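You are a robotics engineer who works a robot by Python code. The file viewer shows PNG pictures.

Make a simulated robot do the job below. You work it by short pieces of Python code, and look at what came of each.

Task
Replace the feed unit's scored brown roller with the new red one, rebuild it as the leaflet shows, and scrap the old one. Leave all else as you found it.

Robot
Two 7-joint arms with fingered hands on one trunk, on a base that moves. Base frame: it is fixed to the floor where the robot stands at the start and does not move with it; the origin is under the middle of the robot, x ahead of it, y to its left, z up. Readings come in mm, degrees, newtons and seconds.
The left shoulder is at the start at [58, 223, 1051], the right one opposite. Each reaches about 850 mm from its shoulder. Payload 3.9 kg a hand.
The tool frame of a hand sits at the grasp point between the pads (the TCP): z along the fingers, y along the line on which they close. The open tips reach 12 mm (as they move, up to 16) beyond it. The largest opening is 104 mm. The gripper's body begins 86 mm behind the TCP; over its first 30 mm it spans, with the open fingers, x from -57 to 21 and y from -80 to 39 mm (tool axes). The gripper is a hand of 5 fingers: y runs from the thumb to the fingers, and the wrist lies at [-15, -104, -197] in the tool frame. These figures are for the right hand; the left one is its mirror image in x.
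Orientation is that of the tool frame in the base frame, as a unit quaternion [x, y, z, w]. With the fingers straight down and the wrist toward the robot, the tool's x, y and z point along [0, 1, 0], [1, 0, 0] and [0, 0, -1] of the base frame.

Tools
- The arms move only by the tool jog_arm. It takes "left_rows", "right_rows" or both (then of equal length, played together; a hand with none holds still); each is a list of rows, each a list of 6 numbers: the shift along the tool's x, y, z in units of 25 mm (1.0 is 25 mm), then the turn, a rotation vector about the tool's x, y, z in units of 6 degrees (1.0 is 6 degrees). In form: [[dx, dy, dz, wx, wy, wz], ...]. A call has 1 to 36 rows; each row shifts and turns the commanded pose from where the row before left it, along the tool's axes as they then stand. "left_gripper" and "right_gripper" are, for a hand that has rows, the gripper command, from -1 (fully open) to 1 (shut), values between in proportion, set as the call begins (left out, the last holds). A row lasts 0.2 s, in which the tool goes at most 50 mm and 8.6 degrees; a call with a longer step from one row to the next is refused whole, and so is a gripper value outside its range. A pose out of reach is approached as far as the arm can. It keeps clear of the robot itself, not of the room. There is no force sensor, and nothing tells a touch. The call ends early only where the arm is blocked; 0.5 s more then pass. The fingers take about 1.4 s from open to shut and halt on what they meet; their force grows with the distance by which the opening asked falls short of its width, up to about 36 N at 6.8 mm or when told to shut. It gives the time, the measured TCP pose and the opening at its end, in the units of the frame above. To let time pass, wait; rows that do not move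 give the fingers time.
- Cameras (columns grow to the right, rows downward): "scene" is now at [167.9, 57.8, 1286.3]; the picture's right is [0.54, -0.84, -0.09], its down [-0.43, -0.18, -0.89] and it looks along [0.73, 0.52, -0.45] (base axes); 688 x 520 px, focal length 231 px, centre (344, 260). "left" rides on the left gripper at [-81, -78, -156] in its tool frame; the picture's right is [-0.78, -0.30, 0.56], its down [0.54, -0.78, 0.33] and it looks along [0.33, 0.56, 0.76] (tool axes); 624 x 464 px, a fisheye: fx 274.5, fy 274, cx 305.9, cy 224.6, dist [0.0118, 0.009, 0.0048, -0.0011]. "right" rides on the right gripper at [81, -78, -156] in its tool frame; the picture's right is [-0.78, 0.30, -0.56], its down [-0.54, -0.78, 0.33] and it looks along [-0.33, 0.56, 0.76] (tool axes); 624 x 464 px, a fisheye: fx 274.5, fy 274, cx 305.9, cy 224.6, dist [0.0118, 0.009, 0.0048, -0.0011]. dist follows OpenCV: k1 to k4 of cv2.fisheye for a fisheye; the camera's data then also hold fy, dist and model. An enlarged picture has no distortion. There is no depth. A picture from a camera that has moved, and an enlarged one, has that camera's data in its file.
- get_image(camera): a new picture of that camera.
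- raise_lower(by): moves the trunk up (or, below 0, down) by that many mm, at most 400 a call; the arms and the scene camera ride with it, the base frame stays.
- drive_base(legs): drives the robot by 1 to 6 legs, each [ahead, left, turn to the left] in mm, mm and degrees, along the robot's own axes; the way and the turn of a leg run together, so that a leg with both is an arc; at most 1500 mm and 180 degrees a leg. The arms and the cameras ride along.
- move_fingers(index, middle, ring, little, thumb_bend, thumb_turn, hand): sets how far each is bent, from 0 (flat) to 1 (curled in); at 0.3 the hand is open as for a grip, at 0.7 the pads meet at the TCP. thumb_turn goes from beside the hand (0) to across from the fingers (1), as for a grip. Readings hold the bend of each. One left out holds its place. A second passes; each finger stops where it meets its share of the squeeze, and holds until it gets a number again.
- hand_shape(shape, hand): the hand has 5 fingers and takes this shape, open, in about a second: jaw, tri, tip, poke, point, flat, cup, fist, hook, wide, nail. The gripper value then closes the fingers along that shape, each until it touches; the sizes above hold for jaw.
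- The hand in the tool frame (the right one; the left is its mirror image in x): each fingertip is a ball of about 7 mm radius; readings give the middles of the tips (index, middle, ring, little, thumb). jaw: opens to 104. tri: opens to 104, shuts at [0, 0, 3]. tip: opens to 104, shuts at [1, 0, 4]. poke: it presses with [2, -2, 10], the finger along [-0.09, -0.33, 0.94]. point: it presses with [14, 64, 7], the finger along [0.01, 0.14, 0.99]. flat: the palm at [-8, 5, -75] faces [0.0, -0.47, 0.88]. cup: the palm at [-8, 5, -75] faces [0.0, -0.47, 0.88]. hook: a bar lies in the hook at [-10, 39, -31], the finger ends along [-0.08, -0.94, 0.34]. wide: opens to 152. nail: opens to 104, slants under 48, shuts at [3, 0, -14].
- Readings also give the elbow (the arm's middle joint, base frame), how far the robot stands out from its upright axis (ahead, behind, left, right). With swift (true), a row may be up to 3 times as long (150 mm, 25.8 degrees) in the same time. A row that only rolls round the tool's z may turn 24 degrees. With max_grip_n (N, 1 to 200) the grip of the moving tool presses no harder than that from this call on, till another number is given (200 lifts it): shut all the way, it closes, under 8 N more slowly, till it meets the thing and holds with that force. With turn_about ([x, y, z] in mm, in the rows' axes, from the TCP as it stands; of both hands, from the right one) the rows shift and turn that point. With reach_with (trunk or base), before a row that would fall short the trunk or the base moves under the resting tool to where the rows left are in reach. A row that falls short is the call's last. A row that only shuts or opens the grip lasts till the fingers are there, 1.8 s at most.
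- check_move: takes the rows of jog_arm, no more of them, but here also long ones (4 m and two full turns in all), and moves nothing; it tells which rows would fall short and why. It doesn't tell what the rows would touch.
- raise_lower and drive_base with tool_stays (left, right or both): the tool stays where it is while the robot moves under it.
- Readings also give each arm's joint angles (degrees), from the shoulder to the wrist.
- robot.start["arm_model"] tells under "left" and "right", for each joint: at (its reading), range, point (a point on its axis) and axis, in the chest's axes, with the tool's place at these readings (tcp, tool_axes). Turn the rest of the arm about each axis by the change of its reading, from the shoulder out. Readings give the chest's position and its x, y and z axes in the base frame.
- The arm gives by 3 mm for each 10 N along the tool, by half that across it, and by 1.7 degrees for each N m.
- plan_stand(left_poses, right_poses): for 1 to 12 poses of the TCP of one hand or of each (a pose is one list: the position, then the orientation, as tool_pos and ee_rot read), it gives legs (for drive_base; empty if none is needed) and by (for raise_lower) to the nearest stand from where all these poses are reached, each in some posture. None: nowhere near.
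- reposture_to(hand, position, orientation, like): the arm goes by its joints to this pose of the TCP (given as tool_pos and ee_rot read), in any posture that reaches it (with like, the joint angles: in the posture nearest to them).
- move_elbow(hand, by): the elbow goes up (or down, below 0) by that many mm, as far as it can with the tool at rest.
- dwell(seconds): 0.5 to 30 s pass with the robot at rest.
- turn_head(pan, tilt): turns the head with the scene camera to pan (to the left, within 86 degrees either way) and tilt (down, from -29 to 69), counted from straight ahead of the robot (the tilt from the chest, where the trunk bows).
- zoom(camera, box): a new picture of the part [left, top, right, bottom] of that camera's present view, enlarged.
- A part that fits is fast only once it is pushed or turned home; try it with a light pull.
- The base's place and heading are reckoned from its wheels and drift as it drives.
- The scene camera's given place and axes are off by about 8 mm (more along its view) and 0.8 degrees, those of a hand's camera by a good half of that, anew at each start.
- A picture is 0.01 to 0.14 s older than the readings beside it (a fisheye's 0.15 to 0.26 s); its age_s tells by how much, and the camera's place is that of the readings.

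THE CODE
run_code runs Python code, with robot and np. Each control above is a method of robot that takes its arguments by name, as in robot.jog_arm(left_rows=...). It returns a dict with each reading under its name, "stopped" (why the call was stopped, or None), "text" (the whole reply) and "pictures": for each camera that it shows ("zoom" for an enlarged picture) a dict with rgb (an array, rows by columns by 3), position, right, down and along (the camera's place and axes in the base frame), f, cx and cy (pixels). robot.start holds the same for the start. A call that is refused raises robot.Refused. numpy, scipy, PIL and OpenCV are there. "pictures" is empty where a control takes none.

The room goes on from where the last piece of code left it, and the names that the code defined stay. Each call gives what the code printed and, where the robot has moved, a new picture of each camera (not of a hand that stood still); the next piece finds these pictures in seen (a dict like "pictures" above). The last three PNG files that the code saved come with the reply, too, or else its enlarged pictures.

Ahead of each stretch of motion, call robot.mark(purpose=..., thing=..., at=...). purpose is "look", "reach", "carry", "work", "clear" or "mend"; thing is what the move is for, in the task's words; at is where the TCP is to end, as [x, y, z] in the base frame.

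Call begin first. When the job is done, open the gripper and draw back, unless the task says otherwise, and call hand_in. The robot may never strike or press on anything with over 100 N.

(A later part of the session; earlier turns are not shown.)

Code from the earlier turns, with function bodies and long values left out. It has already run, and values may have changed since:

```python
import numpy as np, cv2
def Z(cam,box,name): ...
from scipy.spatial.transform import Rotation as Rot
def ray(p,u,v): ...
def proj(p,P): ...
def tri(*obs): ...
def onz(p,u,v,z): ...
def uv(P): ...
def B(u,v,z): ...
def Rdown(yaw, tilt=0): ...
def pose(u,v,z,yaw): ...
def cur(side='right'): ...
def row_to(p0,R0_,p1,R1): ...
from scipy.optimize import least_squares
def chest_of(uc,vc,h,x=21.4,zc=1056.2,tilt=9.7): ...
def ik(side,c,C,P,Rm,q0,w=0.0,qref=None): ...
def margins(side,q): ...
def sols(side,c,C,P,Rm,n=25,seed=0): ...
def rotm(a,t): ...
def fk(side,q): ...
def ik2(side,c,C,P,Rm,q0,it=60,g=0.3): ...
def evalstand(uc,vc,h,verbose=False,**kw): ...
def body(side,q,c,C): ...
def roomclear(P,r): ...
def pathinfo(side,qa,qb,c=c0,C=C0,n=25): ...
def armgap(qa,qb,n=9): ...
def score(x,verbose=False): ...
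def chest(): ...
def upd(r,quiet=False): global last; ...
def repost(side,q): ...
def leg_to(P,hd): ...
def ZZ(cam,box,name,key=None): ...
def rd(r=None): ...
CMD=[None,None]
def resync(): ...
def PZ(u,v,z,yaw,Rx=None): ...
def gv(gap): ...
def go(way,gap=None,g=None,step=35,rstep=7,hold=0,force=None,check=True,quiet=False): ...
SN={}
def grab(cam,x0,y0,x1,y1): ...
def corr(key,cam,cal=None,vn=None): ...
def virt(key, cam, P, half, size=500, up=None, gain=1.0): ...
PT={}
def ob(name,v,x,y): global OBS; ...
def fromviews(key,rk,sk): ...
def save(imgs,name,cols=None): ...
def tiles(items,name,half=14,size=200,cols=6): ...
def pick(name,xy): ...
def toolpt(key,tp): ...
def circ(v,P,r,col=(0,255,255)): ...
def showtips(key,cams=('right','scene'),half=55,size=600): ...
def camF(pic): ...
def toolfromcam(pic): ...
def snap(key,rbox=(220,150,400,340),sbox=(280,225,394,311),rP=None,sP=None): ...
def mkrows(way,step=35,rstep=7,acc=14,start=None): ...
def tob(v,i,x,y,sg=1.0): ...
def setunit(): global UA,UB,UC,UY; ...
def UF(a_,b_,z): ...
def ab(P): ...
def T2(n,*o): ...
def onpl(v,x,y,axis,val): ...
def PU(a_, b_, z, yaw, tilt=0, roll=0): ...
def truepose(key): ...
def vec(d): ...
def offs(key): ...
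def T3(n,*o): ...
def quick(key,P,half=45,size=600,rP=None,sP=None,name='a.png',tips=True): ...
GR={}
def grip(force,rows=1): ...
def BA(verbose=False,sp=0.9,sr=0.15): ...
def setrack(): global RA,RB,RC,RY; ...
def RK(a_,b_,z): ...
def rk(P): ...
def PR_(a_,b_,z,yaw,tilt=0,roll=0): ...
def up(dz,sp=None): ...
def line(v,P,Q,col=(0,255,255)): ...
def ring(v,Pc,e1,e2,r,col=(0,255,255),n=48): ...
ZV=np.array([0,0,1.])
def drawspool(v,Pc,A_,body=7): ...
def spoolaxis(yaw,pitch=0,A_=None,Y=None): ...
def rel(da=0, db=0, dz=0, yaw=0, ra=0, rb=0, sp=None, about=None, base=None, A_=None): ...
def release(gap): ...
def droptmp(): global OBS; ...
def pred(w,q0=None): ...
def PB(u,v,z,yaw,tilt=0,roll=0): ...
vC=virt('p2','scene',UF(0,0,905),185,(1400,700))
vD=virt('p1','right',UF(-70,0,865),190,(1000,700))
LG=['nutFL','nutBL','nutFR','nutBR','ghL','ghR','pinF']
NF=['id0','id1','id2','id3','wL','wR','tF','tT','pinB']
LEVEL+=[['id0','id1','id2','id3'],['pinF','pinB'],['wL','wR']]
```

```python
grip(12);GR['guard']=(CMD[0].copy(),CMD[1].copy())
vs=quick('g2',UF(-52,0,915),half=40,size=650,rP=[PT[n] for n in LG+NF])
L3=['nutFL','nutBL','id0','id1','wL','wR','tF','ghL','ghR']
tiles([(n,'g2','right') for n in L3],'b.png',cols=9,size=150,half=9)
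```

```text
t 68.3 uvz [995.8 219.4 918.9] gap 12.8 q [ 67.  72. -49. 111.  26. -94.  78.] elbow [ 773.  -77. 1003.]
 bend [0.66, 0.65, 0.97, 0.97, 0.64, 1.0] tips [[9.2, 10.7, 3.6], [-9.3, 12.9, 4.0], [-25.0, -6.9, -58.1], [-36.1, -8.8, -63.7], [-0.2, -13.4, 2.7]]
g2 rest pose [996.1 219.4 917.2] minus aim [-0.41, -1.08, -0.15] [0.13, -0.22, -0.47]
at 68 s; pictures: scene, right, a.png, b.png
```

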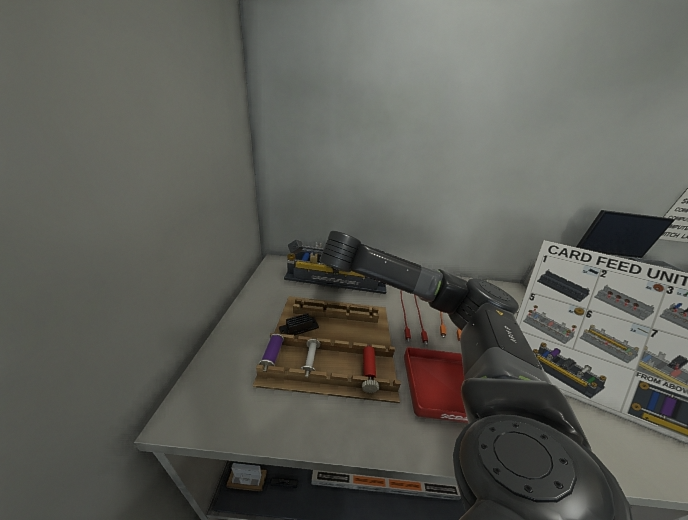

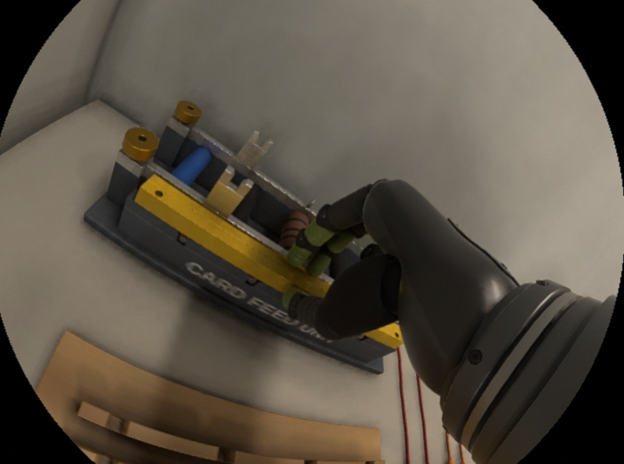

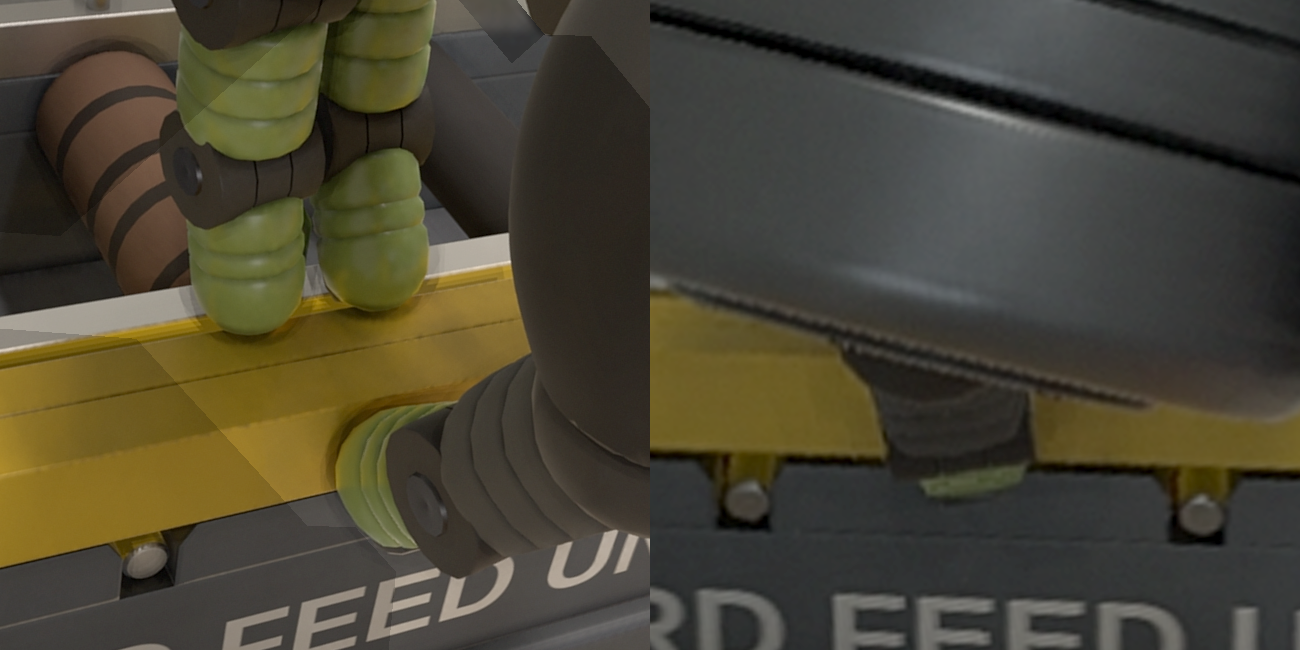

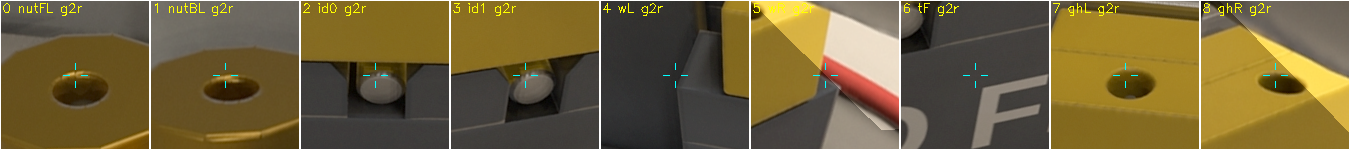

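```python
pick('b.png',[(80,89),(231,88),(381,88),(531,88),(680,91),(837,87),(985,91)])
BA();offs('g2')
for i in (0,1,4):print(ab(toolpt('g2',SN['g2']['tips'][i])))
v=virt('g2','right',UF(-52,0,913),32,900)
for i in (0,1,4):circ(v,toolpt('g2',SN['g2']['tips'][i]),7)
for a_,z_,col in ((-46.4,914.8,(255,0,0)),(-65.5,914.8,(255,0,0)),(-65.5,902.8,(255,0,0)),(-41,913,(0,0,255)),(-35,913,(0,0,255))):line(v,UF(a_,-40,z_),UF(a_,40,z_),col)
v2=virt('g0','right',UF(-52,118,908),28,900)
save([v],'a.png');v3=virt('p2','right',UF(-52,-122,908),22,700);v4=virt('w0','right',UF(-52,-122,908),22,700);save([v3,v4],'b.png')
```

```text
cost 53.0 right [2.22, 2.11, -3.79, 0.29, -0.18, 0.0] scene [-2.91, -1.32, -7.23, 0.02, -0.46, 0.72] worst [('railFL', 'w2', 'r', 0.49), ('railFL', 'p1', 'r', 0.44), ('nf0', 'w2', 's', 0.35)]
unit centre [1054.3  217.3    0. ] yaw -2.76
g2 true [-57.3  -0.2 918.3] true-aim [0.55, -0.59, 0.86] rot [0.14, -0.2, -0.4]
[-46.    9.  918.8]
[-43.9  -9.5 919.2]
[-68.8  -0.3 910.9]
at 68 s; pictures: a.png, b.png
```

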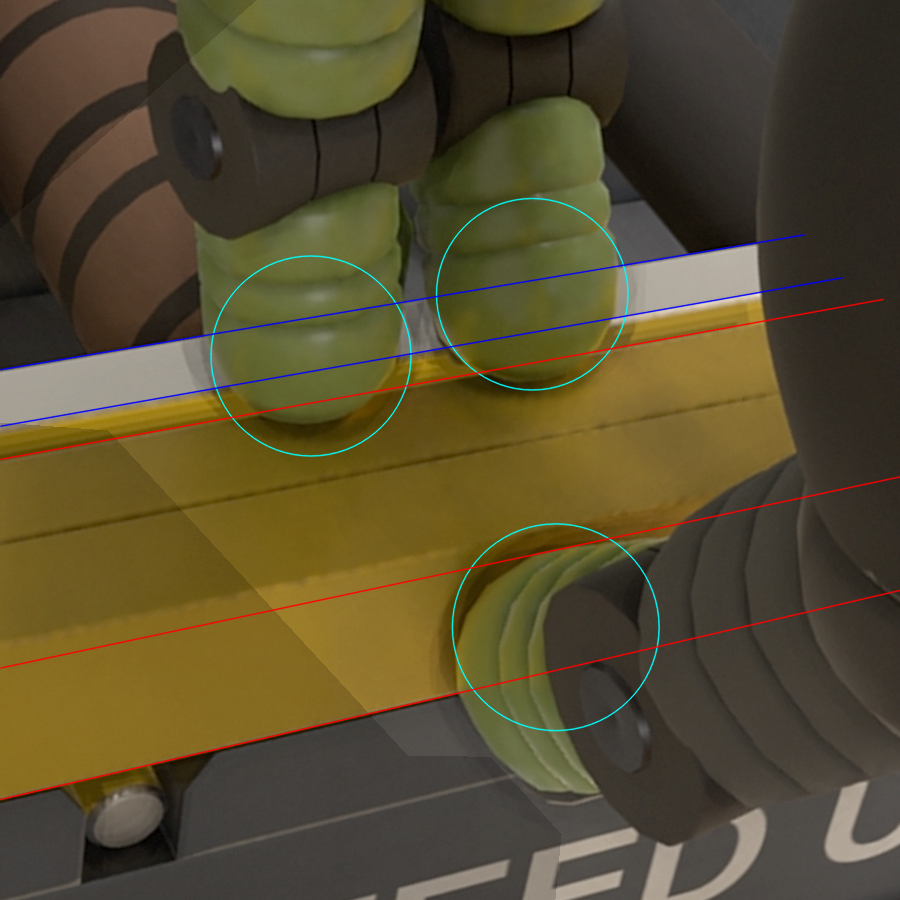

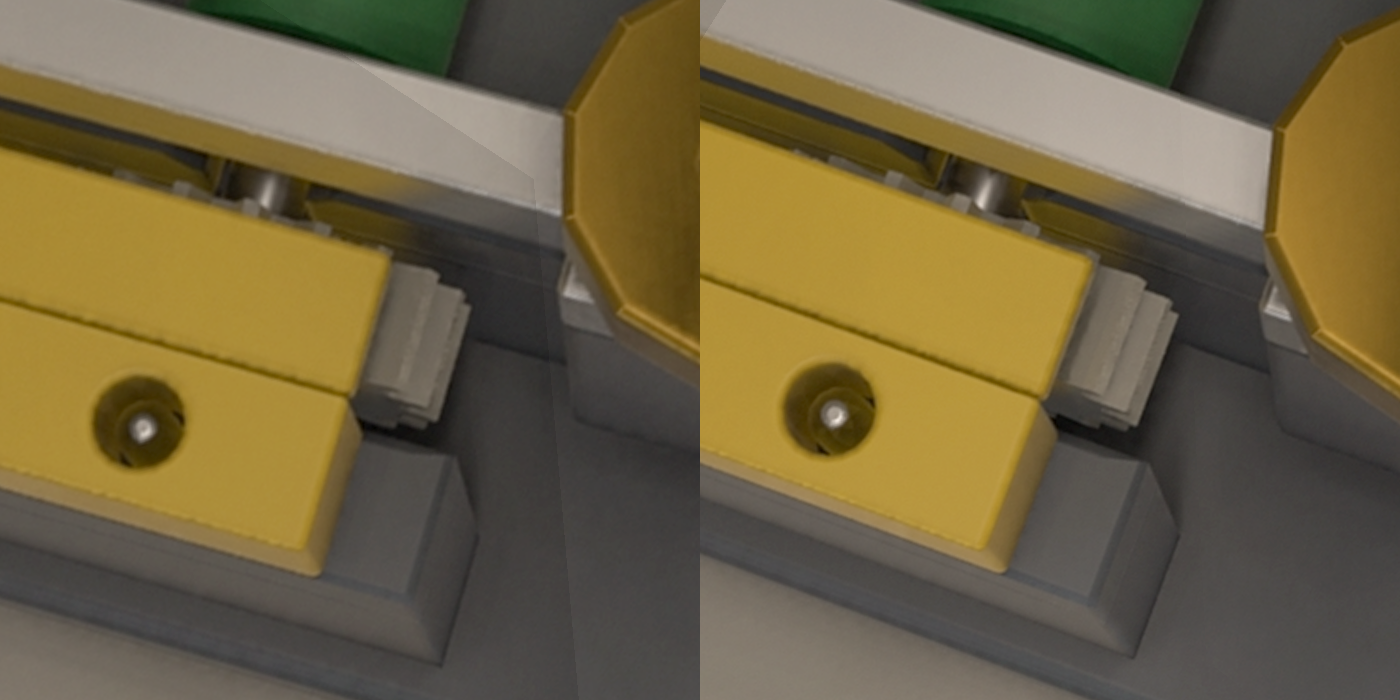

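```python
robot.mark(purpose='carry',thing='yellow guard',at=list(B(950,250,867)))
r=go([up(13,3.5)],hold=2)
vs=quick('g3',UF(-55,0,920),half=40,size=650,rP=[PT[n] for n in LG+NF],sP=[PT[n] for n in ('ghL','ghR')])
save([virt('g3','scene',UF(-55,0,915),170,(1300,400))],'b.png');save([virt('g3','right',UF(-55,90,915),60,(900,600))],'c.png')
```

```text
t 69.9 uvz [996.3 220.2 930.2] gap 7.8 q [ 68.  72. -48. 110.  27. -94.  76.] elbow [ 776.  -75. 1004.]
 bend [0.69, 0.64, 1.0, 1.0, 0.67, 1.0] tips [[7.7, 8.0, 3.9], [-9.9, 14.5, 5.2], [-25.4, -5.4, -63.8], [-35.8, -5.7, -68.9], [0.1, -11.7, 3.4]]
 err uvz [-0.21, -0.24, -0.2] rot(u,v,z) [0.08, -0.11, -0.18]
g3 rest pose [998.7 220.1 930.6] minus aim [2.23, -0.34, 0.16] [0.28, -0.1, -0.28]
at 70 s; pictures: scene, right, a.png, b.png, c.png
```

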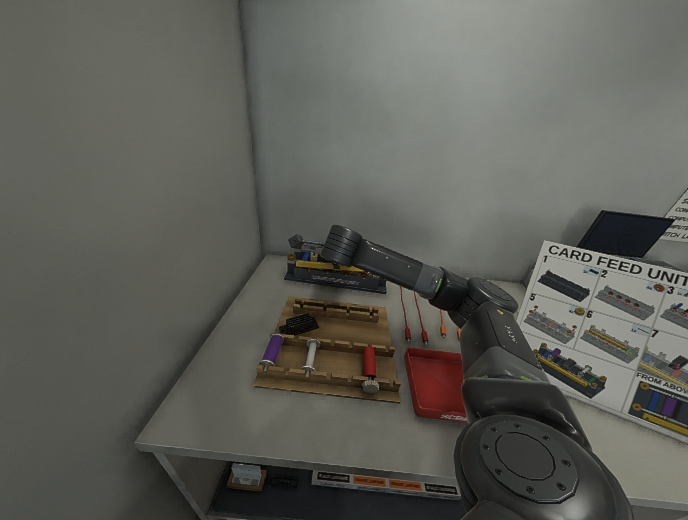

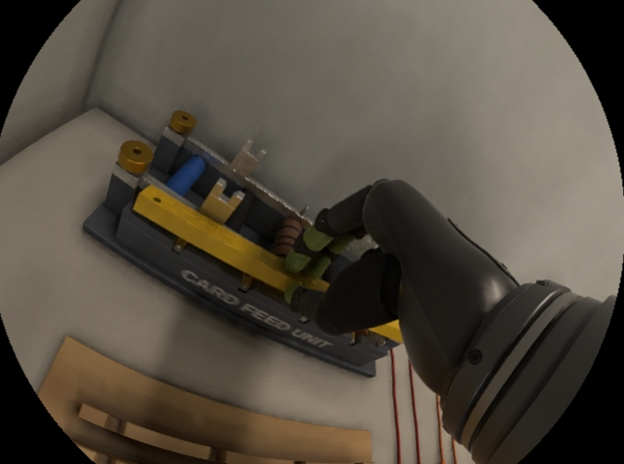

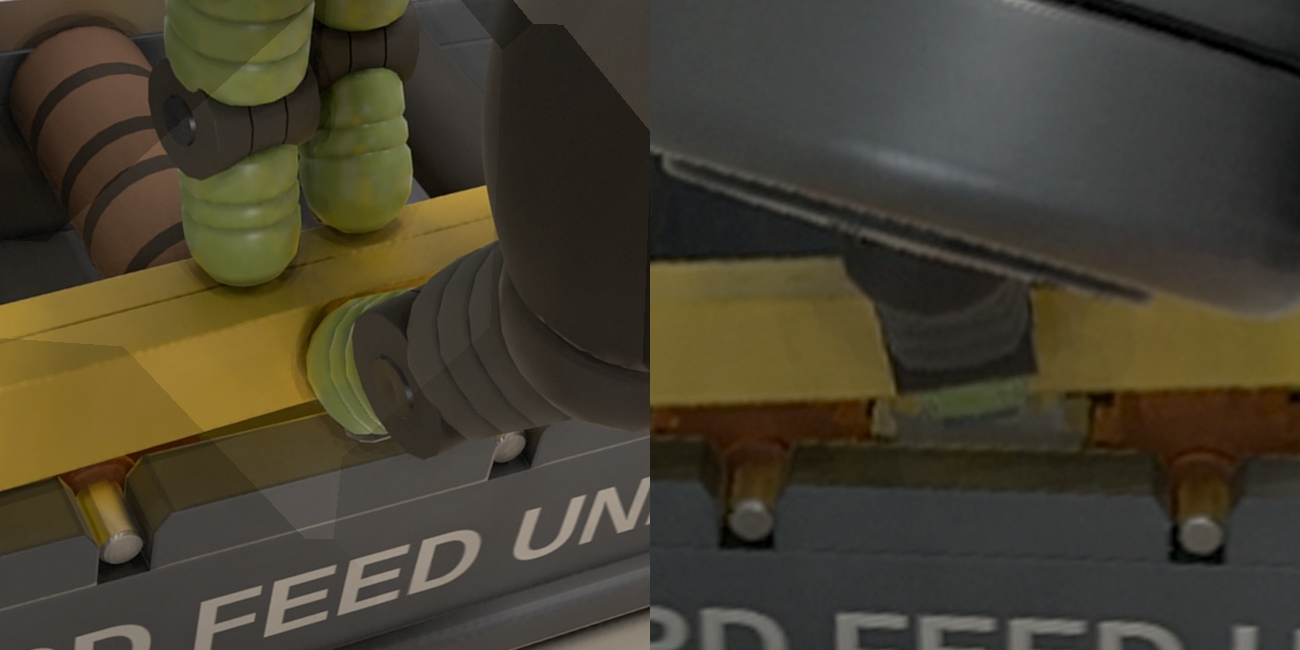

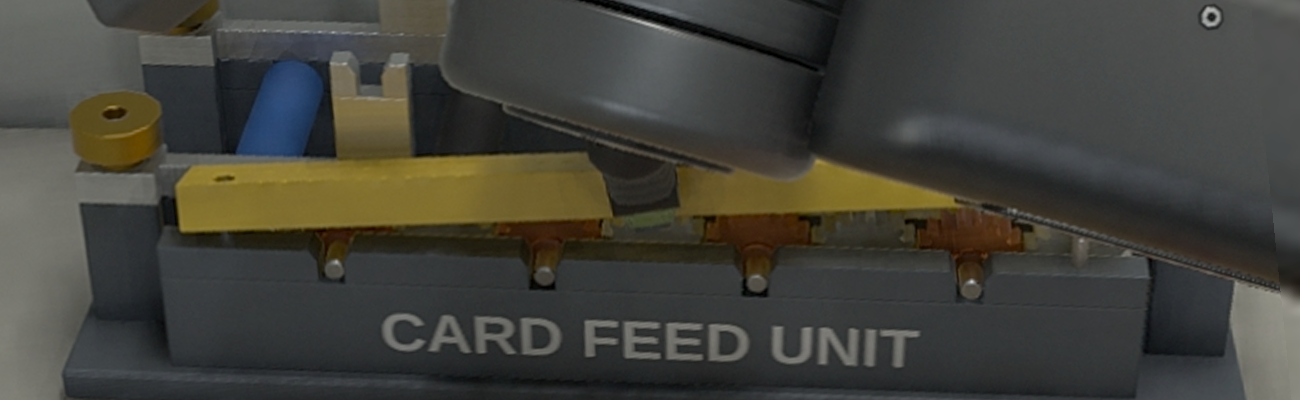

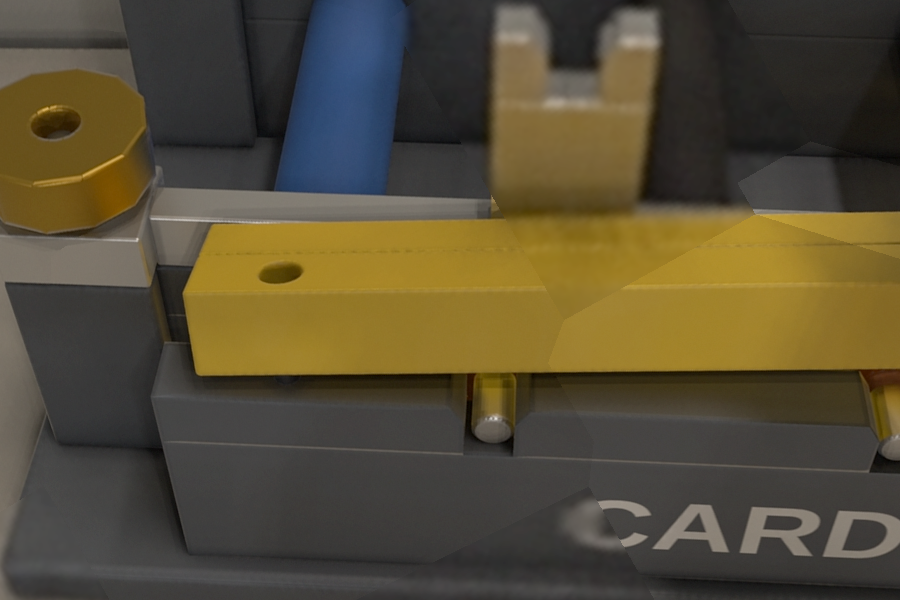

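```python
vb=virt('g3','scene',UF(-55,0,915),170,(1300,400));vc=virt('g3','right',UF(-55,90,915),60,(900,600))
snap('g3',rbox=(70,110,420,380),sbox=(280,225,394,311))
tiles([(n,'g3',c) for c in ('right','scene') for n in L3[:7]+['id2','id3']],'b.png',cols=9,size=150,half=9)
vd=virt('g3','right',UF(-58,-112,915),30,(700,600));ve=virt('g3','right',UF(-58,112,910),22,(700,600));save([vd,ve],'a.png')
```

```text
g3 rest pose [998.7 220.1 930.6] minus aim [2.23, -0.34, 0.16] [0.28, -0.1, -0.28]
at 70 s; pictures: b.png, a.png
```

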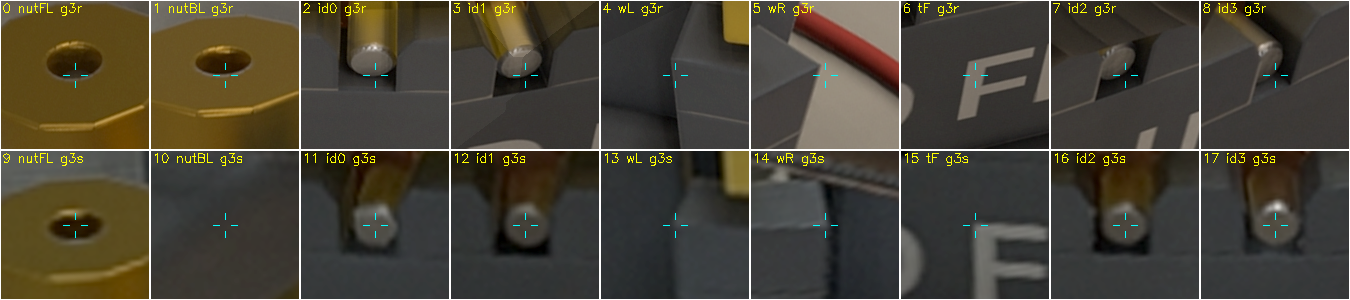

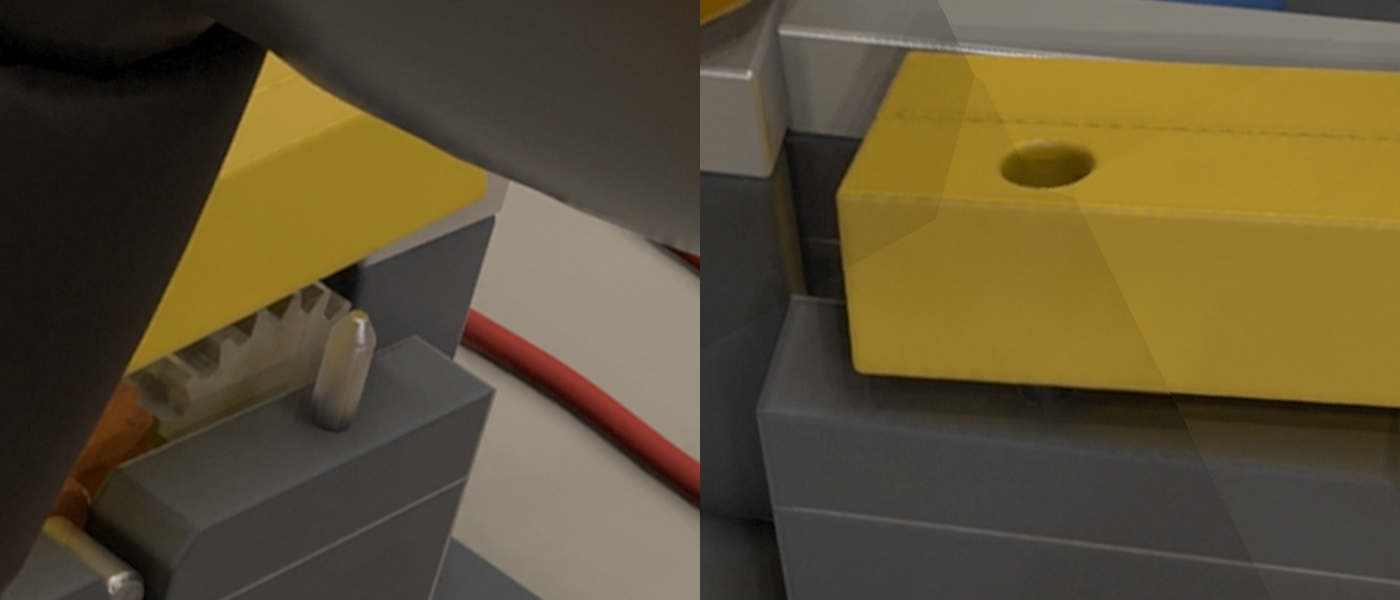

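```python
pick('b.png',[(74,62),(223,62),(372,63),(521,63),(671,62),(821,65),(974,63),(1118,63),(76,226),(376,226),(527,225),(825,226),(976,223),(1129,224),(1276,224)])
BA();offs('g3')
def reray(v,x,y):
    # ray of a pick with the present calibration
    o,d=ray(v,x,y);o2,Rc=corr(v['key'],v['cam']);return o2,Rc@(v['Rc'].T@d)
def fitpose(P0,pts,lines=(),prior=(30,30),R0=None):
    # object axes start as unit axes; pts: (view,x,y,obj point); lines: (view,x,y,objP,objQ)
    Ru=np.stack([UA,UB,ZV],1) if R0 is None else R0
    def T(x):return P0+Ru@x[:3],Ru@Rot.from_rotvec(np.radians(x[3:])).as_matrix()
    rp=[(reray(v,x,y),np.array(p,float)) for v,x,y,p in pts];rl=[(reray(v,x,y),np.array(p,float),np.array(q,float)) for v,x,y,p,q in lines]
    def f(x):
        t,Rm=T(x);res=[np.cross(d,t+Rm@p-o) for (o,d),p in rp]
        for (o,d),p,q in rl:
            n=np.cross(d,Rm@(q-p));n/=np.linalg.norm(n);res.append([n@(t+Rm@p-o)])
        res+=[x[:3]/prior[0]*.3,x[3:]/prior[1]*.3];return np.concatenate(res)
    s=least_squares(f,np.zeros(6));sd=0.3*np.sqrt(np.diag(np.linalg.inv(s.jac.T@s.jac)))
    print('shift',np.round(s.x[:3],2).tolist(),'rot(a,b,z)',np.round(s.x[3:],2).tolist(),'sd',np.round(sd,2).tolist(),'maxres',np.abs(s.fun[:-6]).max().round(2))
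    return T(s.x)
# guard frame: origin under the middle between its holes
GH=12.7;GL=124.0
gF=lambda b,z:(-4.5,b,z)
Tg=fitpose(UF(-61,0,902.8),[(vb,224,178,(0,111.6,GH)),(ve,347,164,(0,111.6,GH)),(vb,179,187,gF(GL,GH)),(ve,137,192,gF(GL,GH)),(vb,181,232,gF(GL,0)),(ve,156,373,gF(GL,0)),(ve,209,53,(14.6,GL,GH)),(vd,486,199,gF(-GL,0))],
 [(vb,900,209,gF(GL,0),gF(-GL,0)),(vb,500,221,gF(GL,0),gF(-GL,0)),(vd,135,372,gF(GL,0),gF(-GL,0)),(vd,220,178,gF(GL,GH),gF(-GL,GH))])
for p in [(0,111.6,0),(0,-111.6,0),(14.6,111,GH),(14.6,0,GH),(14.6,-111,GH)]:print(p,ab(Tg[0]+Tg[1]@np.array(p)))
for i in (0,1,4):print('tip in guard frame',Tg[1].T@(toolpt('g3',SN['g3']['tips'][i])-Tg[0]))
print('pin tip',onpl(vd,360,314,0,-61))
```

```text
cost 57.1 right [2.11, 2.03, -3.79, 0.29, -0.19, 0.0] scene [-2.79, -1.44, -7.2, 0.02, -0.47, 0.73] worst [('railFL', 'w2', 'r', 0.49), ('railFL', 'p1', 'r', 0.43), ('wL', 'p2', 's', 0.39)]
unit centre [1054.4  217.2    0. ] yaw -2.76
g3 true [-56.3  -0.1 929.4] true-aim [1.71, -0.49, -0.99] rot [0.25, -0.1, -0.29]
shift [2.02, -0.72, 10.82] rot(a,b,z) [-3.65, 15.94, 0.24] sd [0.31, 0.22, 0.28, 0.15, 1.13, 0.23] maxres 0.64
(0, 111.6, 0) [-60.4 110.7 906.7]
(0, -111.6, 0) [ -57.5 -112.1  920.6]
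(14.6, 111, 12.7) [-42.9 110.8 914.9]
(14.6, 0, 12.7) [-41.5   0.  921.8]
(14.6, -111, 12.7) [ -40.  -110.8  928.7]
tip in guard frame [ 6.9  7.2 18.2]
tip in guard frame [ 12.9 -10.5  19.8]
tip in guard frame [-9.1  0.4  6.2]
pin tip [ -61.  -109.7  916. ]
at 70 s; pictures: none, as the robot has not moved
```

```python
robot.mark(purpose='mend',thing='yellow guard',at=list(UF(-58,0,918)))
r=go([rel(-1.6,0,0,-0.7,sp=3),rel(-1.6,0,-5,-0.7,sp=2.5)],hold=2)
snap('g4',rbox=None,sbox=None,rP=[UF(-58,-112,915),UF(-58,112,910),UF(-55,0,918)],sP=[UF(-55,0,915)])
vd=virt('g4','right',UF(-58,-112,912),30,(500,450));ve=virt('g4','right',UF(-58,112,910),22,(500,450));save([vd,ve,virt('g4','right',UF(-55,0,918),32,(500,450))],'a.png')
save([virt('g4','scene',UF(-55,0,915),170,(1300,400))],'b.png')
```

```text
t 71.6 uvz [994.7 219.2 926.9] gap 7.1 q [ 67.  72. -48. 110.  26. -95.  77.] elbow [ 776.  -76. 1002.]
 bend [0.71, 0.7, 0.99, 1.0, 0.67, 1.0] tips [[8.2, 4.9, 2.4], [-9.7, 8.7, 3.0], [-24.3, -5.5, -61.1], [-36.0, -7.5, -67.1], [1.1, -4.5, 1.4]]
 err uvz [-0.24, -1.38, 1.5] rot(u,v,z) [0.24, -0.21, -0.03]
g4 rest pose [995.4 219.9 927. ] minus aim [0.53, -0.64, 1.6] [0.37, -0.23, -0.18]
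at 72 s; pictures: scene, a.png, b.png
```

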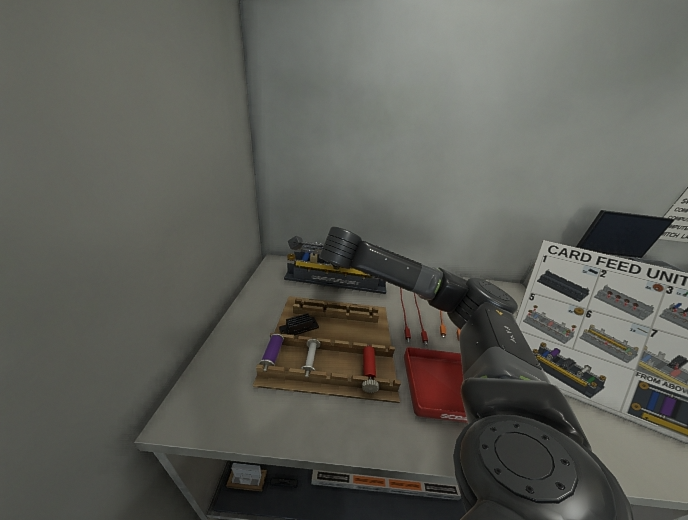

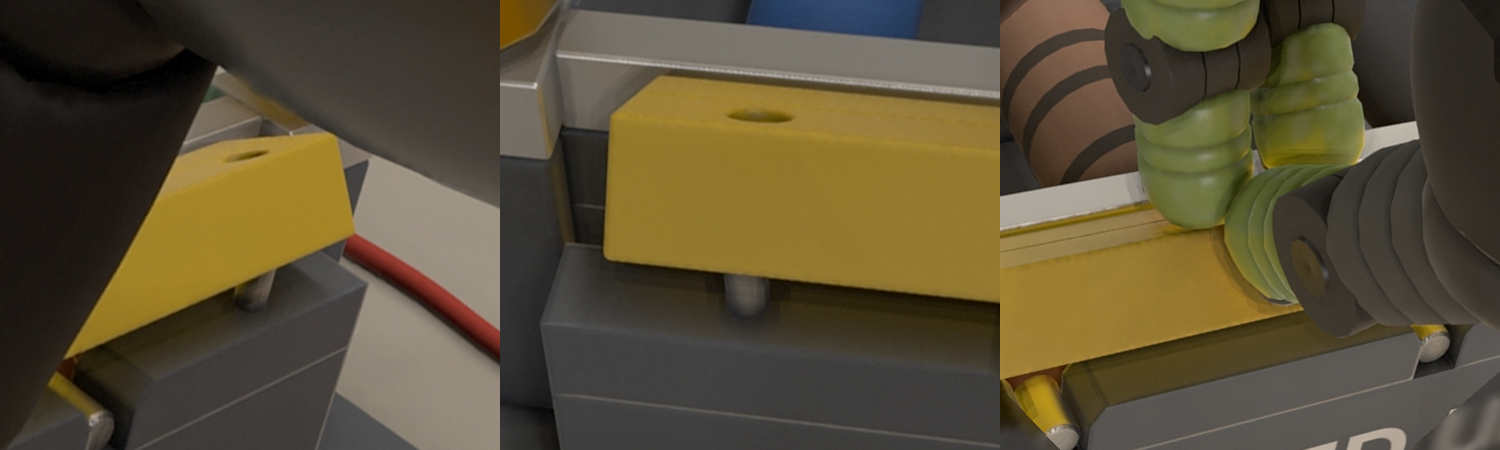

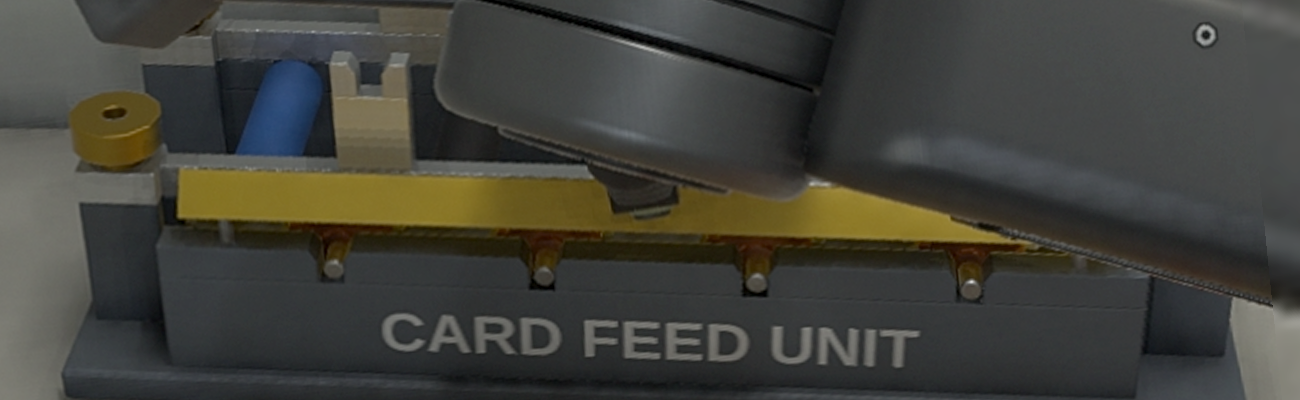

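```python
r=go([rel(0,0,3,0,sp=1.5)],gap=30,hold=3)
def guardlook(key):
    snap(key,rbox=None,sbox=None,rP=[UF(-58,-112,915),UF(-58,112,910),UF(-55,0,918)],sP=[UF(-55,0,915)])
    save([virt(key,'right',UF(-58,-112,912),30,(500,450)),virt(key,'right',UF(-58,112,910),22,(500,450)),virt(key,'right',UF(-55,0,918),32,(500,450))],'a.png')
    save([virt(key,'scene',UF(-55,0,915),170,(1300,400))],'b.png')
guardlook('g5')
```

```text
t 72.8 uvz [995.7 220.2 927.7] gap 30.8 q [ 68.  72. -48. 110.  27. -95.  76.] elbow [ 776.  -76. 1002.]
 bend [0.58, 0.58, 0.95, 0.96, 0.58, 1.0] tips [[8.2, 22.4, 4.4], [-8.8, 21.6, 4.3], [-25.7, -6.5, -55.5], [-37.5, -7.3, -62.3], [-0.1, -23.2, 3.1]]
 err uvz [0.85, -0.31, -0.7] rot(u,v,z) [0.19, 0.05, 0.12]
g5 rest pose [996.2 219.  928.3] minus aim [1.28, -1.52, -0.11] [0.29, -0.08, -0.08]
at 73 s; pictures: scene, right, a.png, b.png
```

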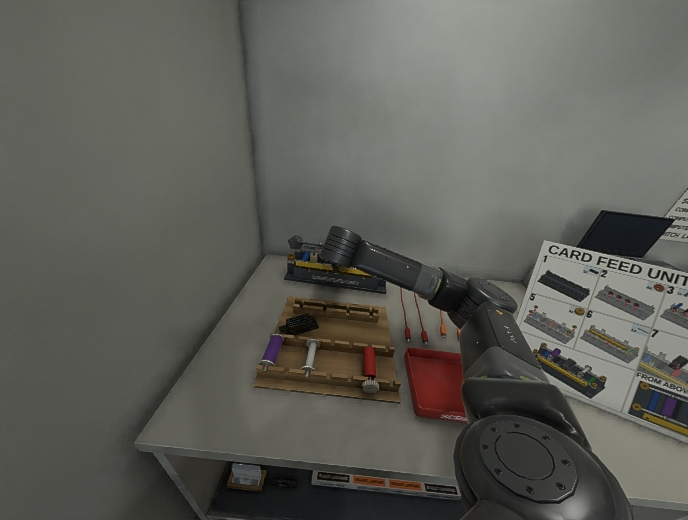

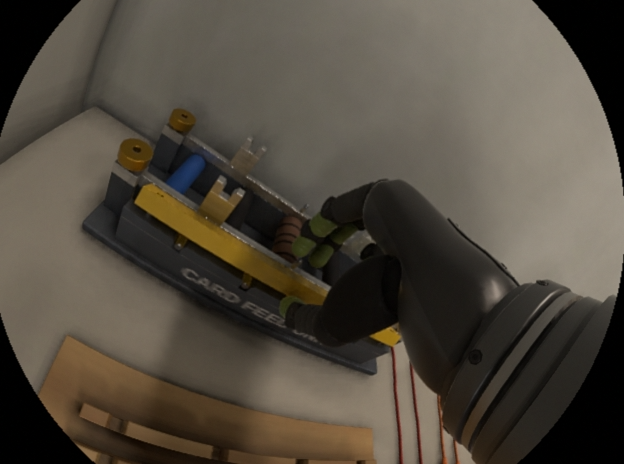

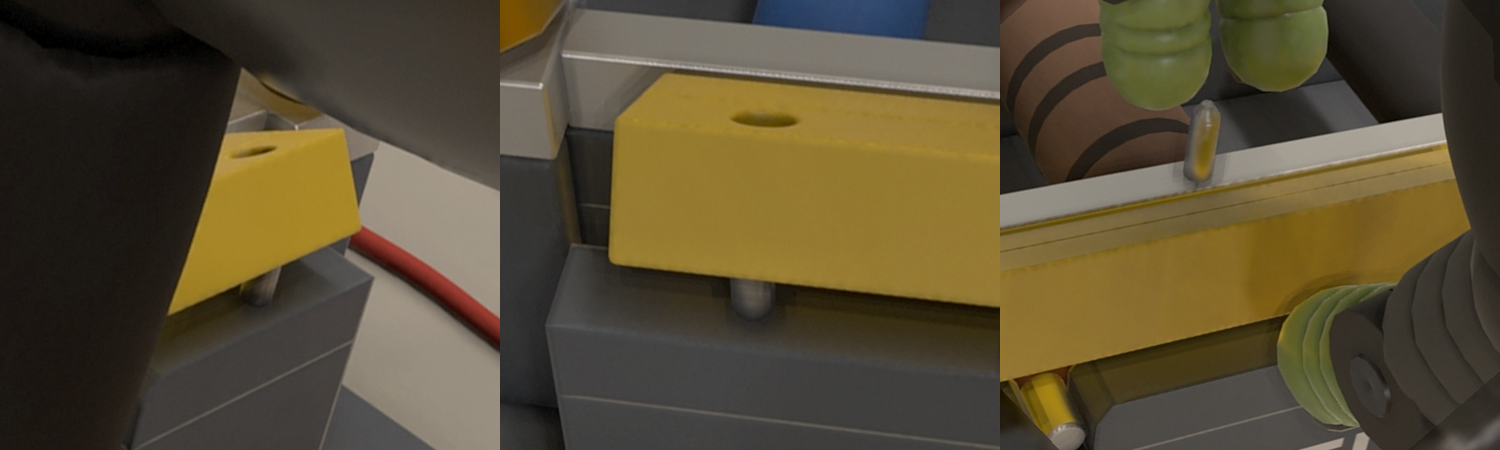

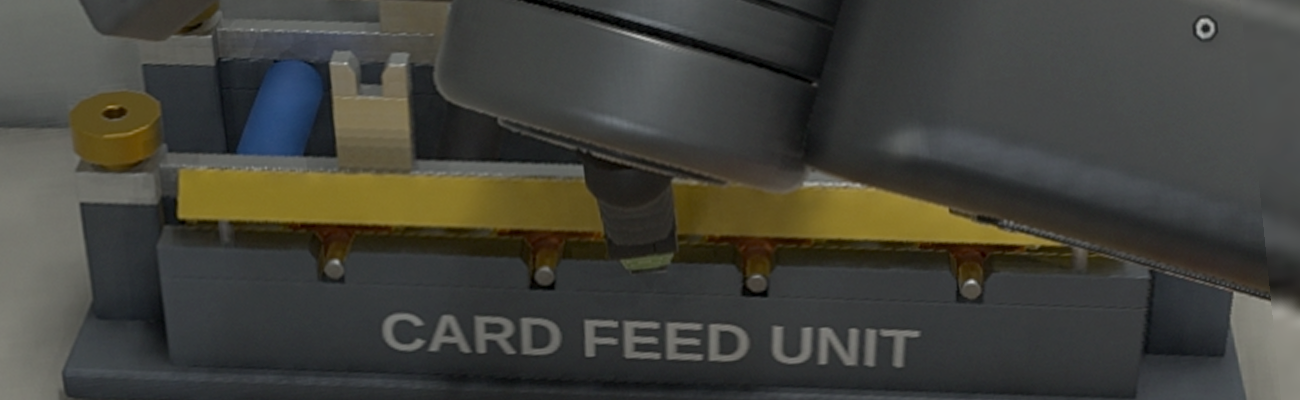

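```python
robot.mark(purpose='mend',thing='yellow guard',at=list(UF(-56,-14,945)))
r=go([up(10,10),PU(-56,-14,946,0,0)],hold=0)
r=upd(robot.hand_shape(shape='nail',hand='right'));rd()
r=go([],gap=30,hold=1)
snap('g6',rbox=(70,110,420,400),sbox=(280,205,394,311))
vt=showtips('g6',half=50,size=650);save(vt,'a.png')
save([virt('g6','scene',UF(-55,0,925),170,(1300,500))],'b.png')
tiles([(n,'g6',c) for c in ('right','scene') for n in L3[:7]+['id2','id3']],'c.png',cols=9,size=150,half=9)
```

```text
t 74.6 uvz [998.4 204.1 943.9] gap 30.8 q [  76.   69.  -43.   95.   48. -101.   62.] elbow [ 783.  -57. 1016.]
 bend [0.58, 0.58, 0.95, 0.96, 0.58, 1.0] tips [[8.2, 22.4, 4.4], [-8.8, 21.6, 4.3], [-25.7, -6.5, -55.5], [-37.5, -7.3, -62.3], [-0.1, -23.2, 3.1]]
 err uvz [0.59, -1.85, -2.1] rot(u,v,z) [0.04, 0.16, -0.01]
t 75.5 uvz [998.6 203.9 943.9] gap 97.1 q [  76.   69.  -43.   95.   47. -101.   62.] elbow [ 783.  -57. 1016.]
 bend [0.31, 0.9, 0.95, 0.96, 0.33, 0.97] tips [[1.0, 55.6, 2.8], [-10.2, -4.0, -42.4], [-25.7, -6.5, -55.5], [-37.5, -7.3, -62.3], [0.0, -58.3, 1.9]]
t 77.8 uvz [998.6 204.  943.9] gap 29.4 q [  76.   69.  -43.   95.   47. -101.   62.] elbow [ 783.  -57. 1016.]
 bend [0.71, 0.93, 0.95, 0.96, 0.5, 1.0] tips [[2.6, 20.9, -13.4], [-8.9, -4.7, -47.7], [-25.7, -6.5, -55.5], [-36.1, -8.9, -62.4], [2.0, -22.8, -15.1]]
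 err uvz [0.77, -1.92, -2.1] rot(u,v,z) [0.04, 0.16, -0.01]
g6 rest pose [999.6 203.9 944.2] minus aim [1.74, -2.04, -1.77] [0.16, 0.03, -0.23]
at 78 s; pictures: scene, right, a.png, b.png, c.png
```

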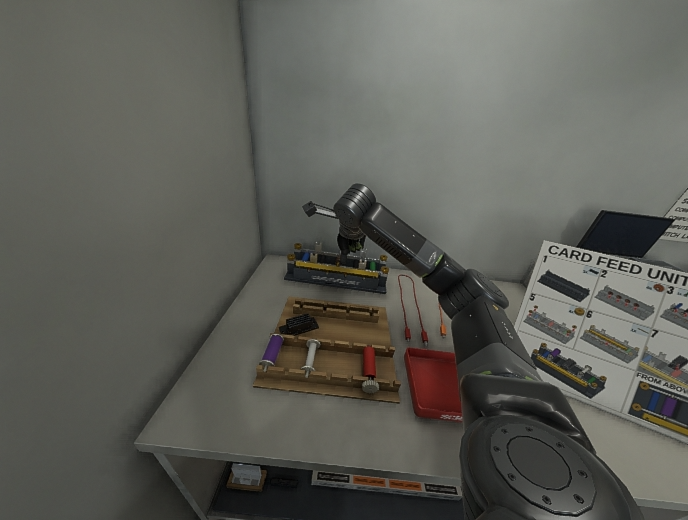

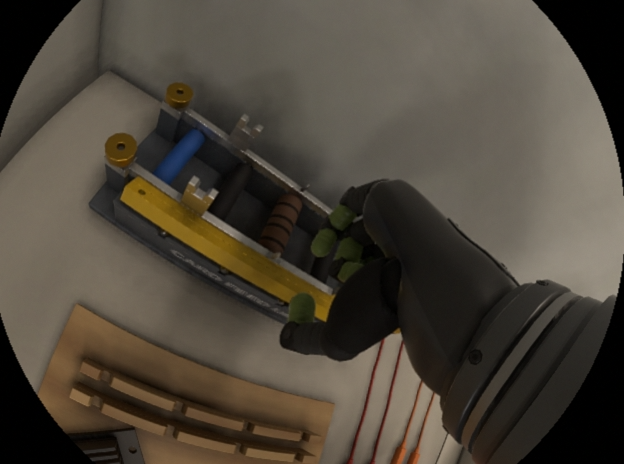

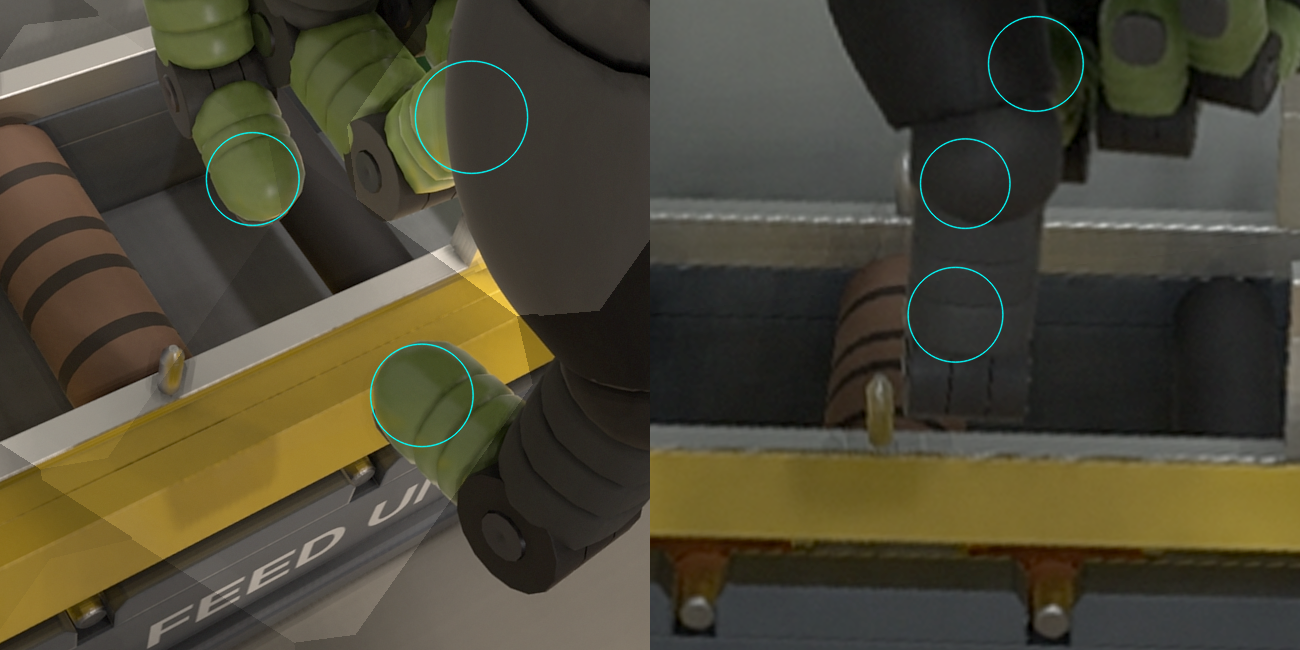

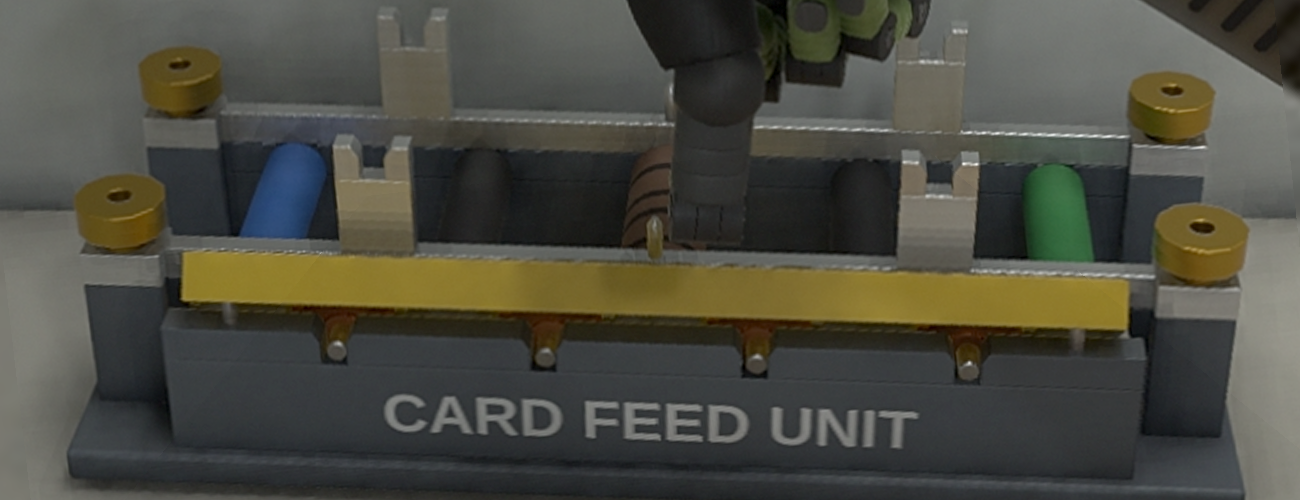

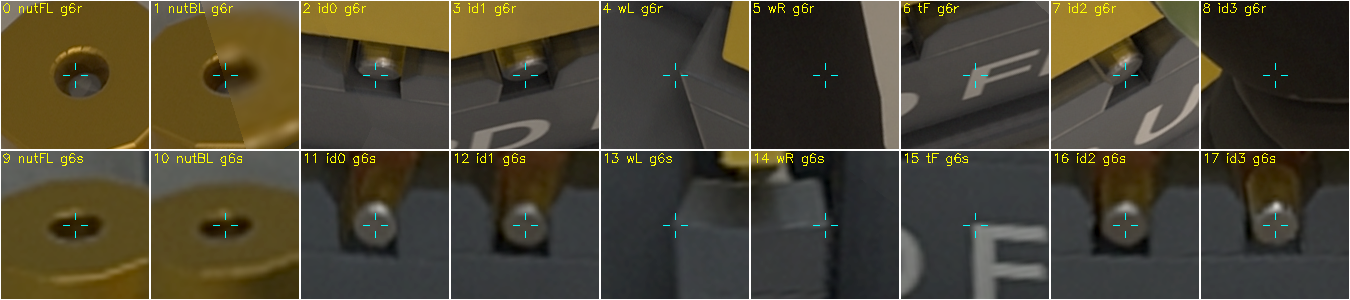

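```python
pick('c.png',[(81,72),(380,70),(528,69),(682,74),(979,70),(1130,68),(75,227),(225,227),(376,226),(526,225),(827,225),(976,224),(1127,225),(1276,225)])
BA();offs('g6')
vb=virt('g6','scene',UF(-55,0,925),170,(1300,500));ve=virt('g5','right',UF(-58,112,910),22,(500,450));vf=virt('g6','right',UF(-55,112,912),22,(600,500))
vg=virt('g6','right',toolpt('g6',np.array([2,0,-14.])),38,(700,500),up=-truepose('g6')[1][:,2])
save([vf,vg],'a.png')
```

```text
cost 59.3 right [2.11, 1.94, -3.8, 0.29, -0.18, -0.01] scene [-2.64, -1.43, -7.28, 0.03, -0.47, 0.73] worst [('railFL', 'w2', 'r', 0.49), ('railFL', 'p1', 'r', 0.43), ('wL', 'p2', 's', 0.36)]
unit centre [1054.5  217.2    0. ] yaw -2.75
g6 true [-54.5 -15.4 943.9] true-aim [1.52, -1.48, -2.14] rot [0.19, 0.05, -0.2]
at 78 s; pictures: a.png
```

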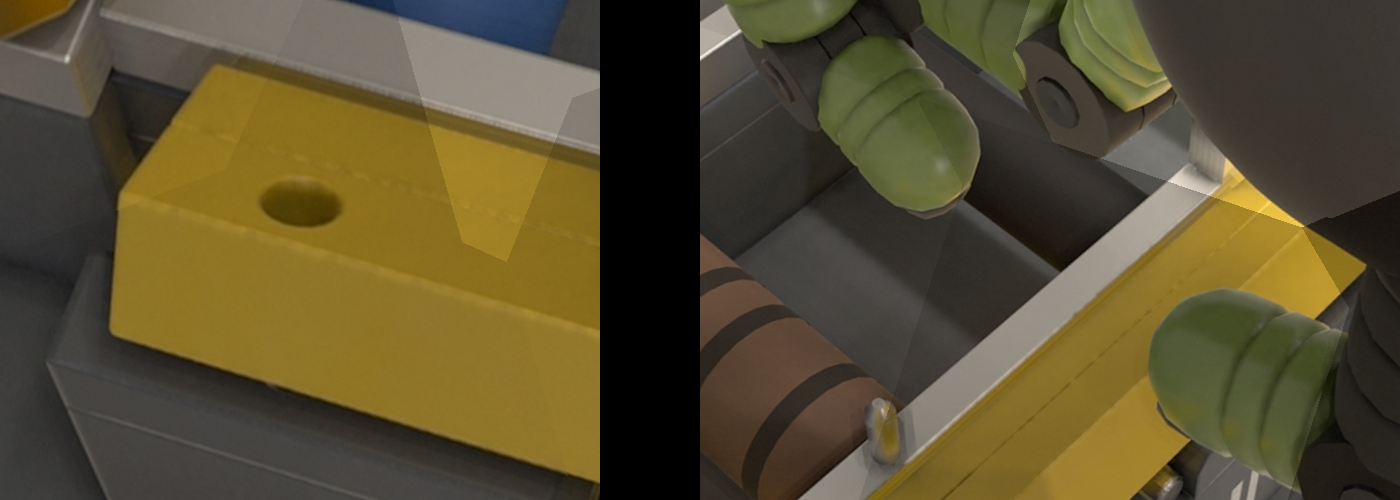

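```python
Tg=fitpose(UF(-61,0,902.8),[(vf,301,200,(0,111.6,GH)),(vf,118,203,gF(GL,GH)),(vf,110,333,gF(GL,0)),(vf,218,66,(14.6,GL,GH)),(vb,185,254,gF(GL,GH)),(vb,183,300,gF(GL,0)),(vb,1129,330,gF(-GL,0)),(vb,1129,282,gF(-GL,GH))],
 [(vf,598,482,gF(GL,0),gF(-GL,0)),(vg,1000,378,(14.6,GL,GH),(14.6,-GL,GH))][:1],prior=(30,60))
for p in [(0,111.6,0),(0,-111.6,0),(-4.5,0,0),(-4.5,0,GH),(4.5,0,GH),(14.6,0,GH),(4.5,0,0)]:print(p,ab(Tg[0]+Tg[1]@np.array(p)))
```

```text
shift [1.1, -0.89, 5.1] rot(a,b,z) [0.28, 31.0, 0.89] sd [0.7, 0.14, 0.45, 0.17, 1.3, 0.43] maxres 0.77
(0, 111.6, 0) [-61.4 110.7 908.9]
(0, -111.6, 0) [ -58.4 -112.5  906.9]
(-4.5, 0, 0) [-63.8  -1.  910.2]
(-4.5, 0, 12.7) [-57.2  -1.  921.1]
(4.5, 0, 12.7) [-49.5  -0.8 916.5]
(14.6, 0, 12.7) [-40.8  -0.7 911.3]
(4.5, 0, 0) [-56.   -0.8 905.6]
at 78 s; pictures: none, as the robot has not moved
```

```python
def aimU(a_,b_,z,yaw,tilt=0,roll=0,off=(0,0,0),sp=None):
    w=PU(a_-off[0],b_-off[1],z-off[2],yaw,tilt,roll);return w+(sp,) if sp else w
o=(1.3,-1.4,-1.6)
robot.mark(purpose='mend',thing='yellow guard',at=list(UF(-80,-15,911)))
r=go([aimU(-76,-15,922,0,off=o,sp=14),aimU(-76.4,-15,915.5,0,off=o,sp=5),aimU(-80.4,-15,911.5,0,off=o,sp=2.5)],hold=2)
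guardlook('g7')
```

```text
t 79.9 uvz [971.8 205.7 913.5] gap 29.8 q [ 70.  72. -43. 102.  48. -99.  69.] elbow [ 781.  -71. 1007.]
 bend [0.7, 0.93, 0.95, 0.96, 0.5, 1.0] tips [[1.6, 21.5, -14.3], [-9.0, -2.9, -46.6], [-25.7, -6.5, -55.5], [-36.1, -8.9, -62.4], [1.8, -22.7, -15.3]]
 err uvz [-0.35, -1.78, 0.4] rot(u,v,z) [0.04, 0.16, -0.01]
g7 rest pose [972.3 205.5 912.8] minus aim [0.12, -1.96, -0.28] [0.12, 0.09, -0.17]
at 80 s; pictures: scene, right, a.png, b.png
```

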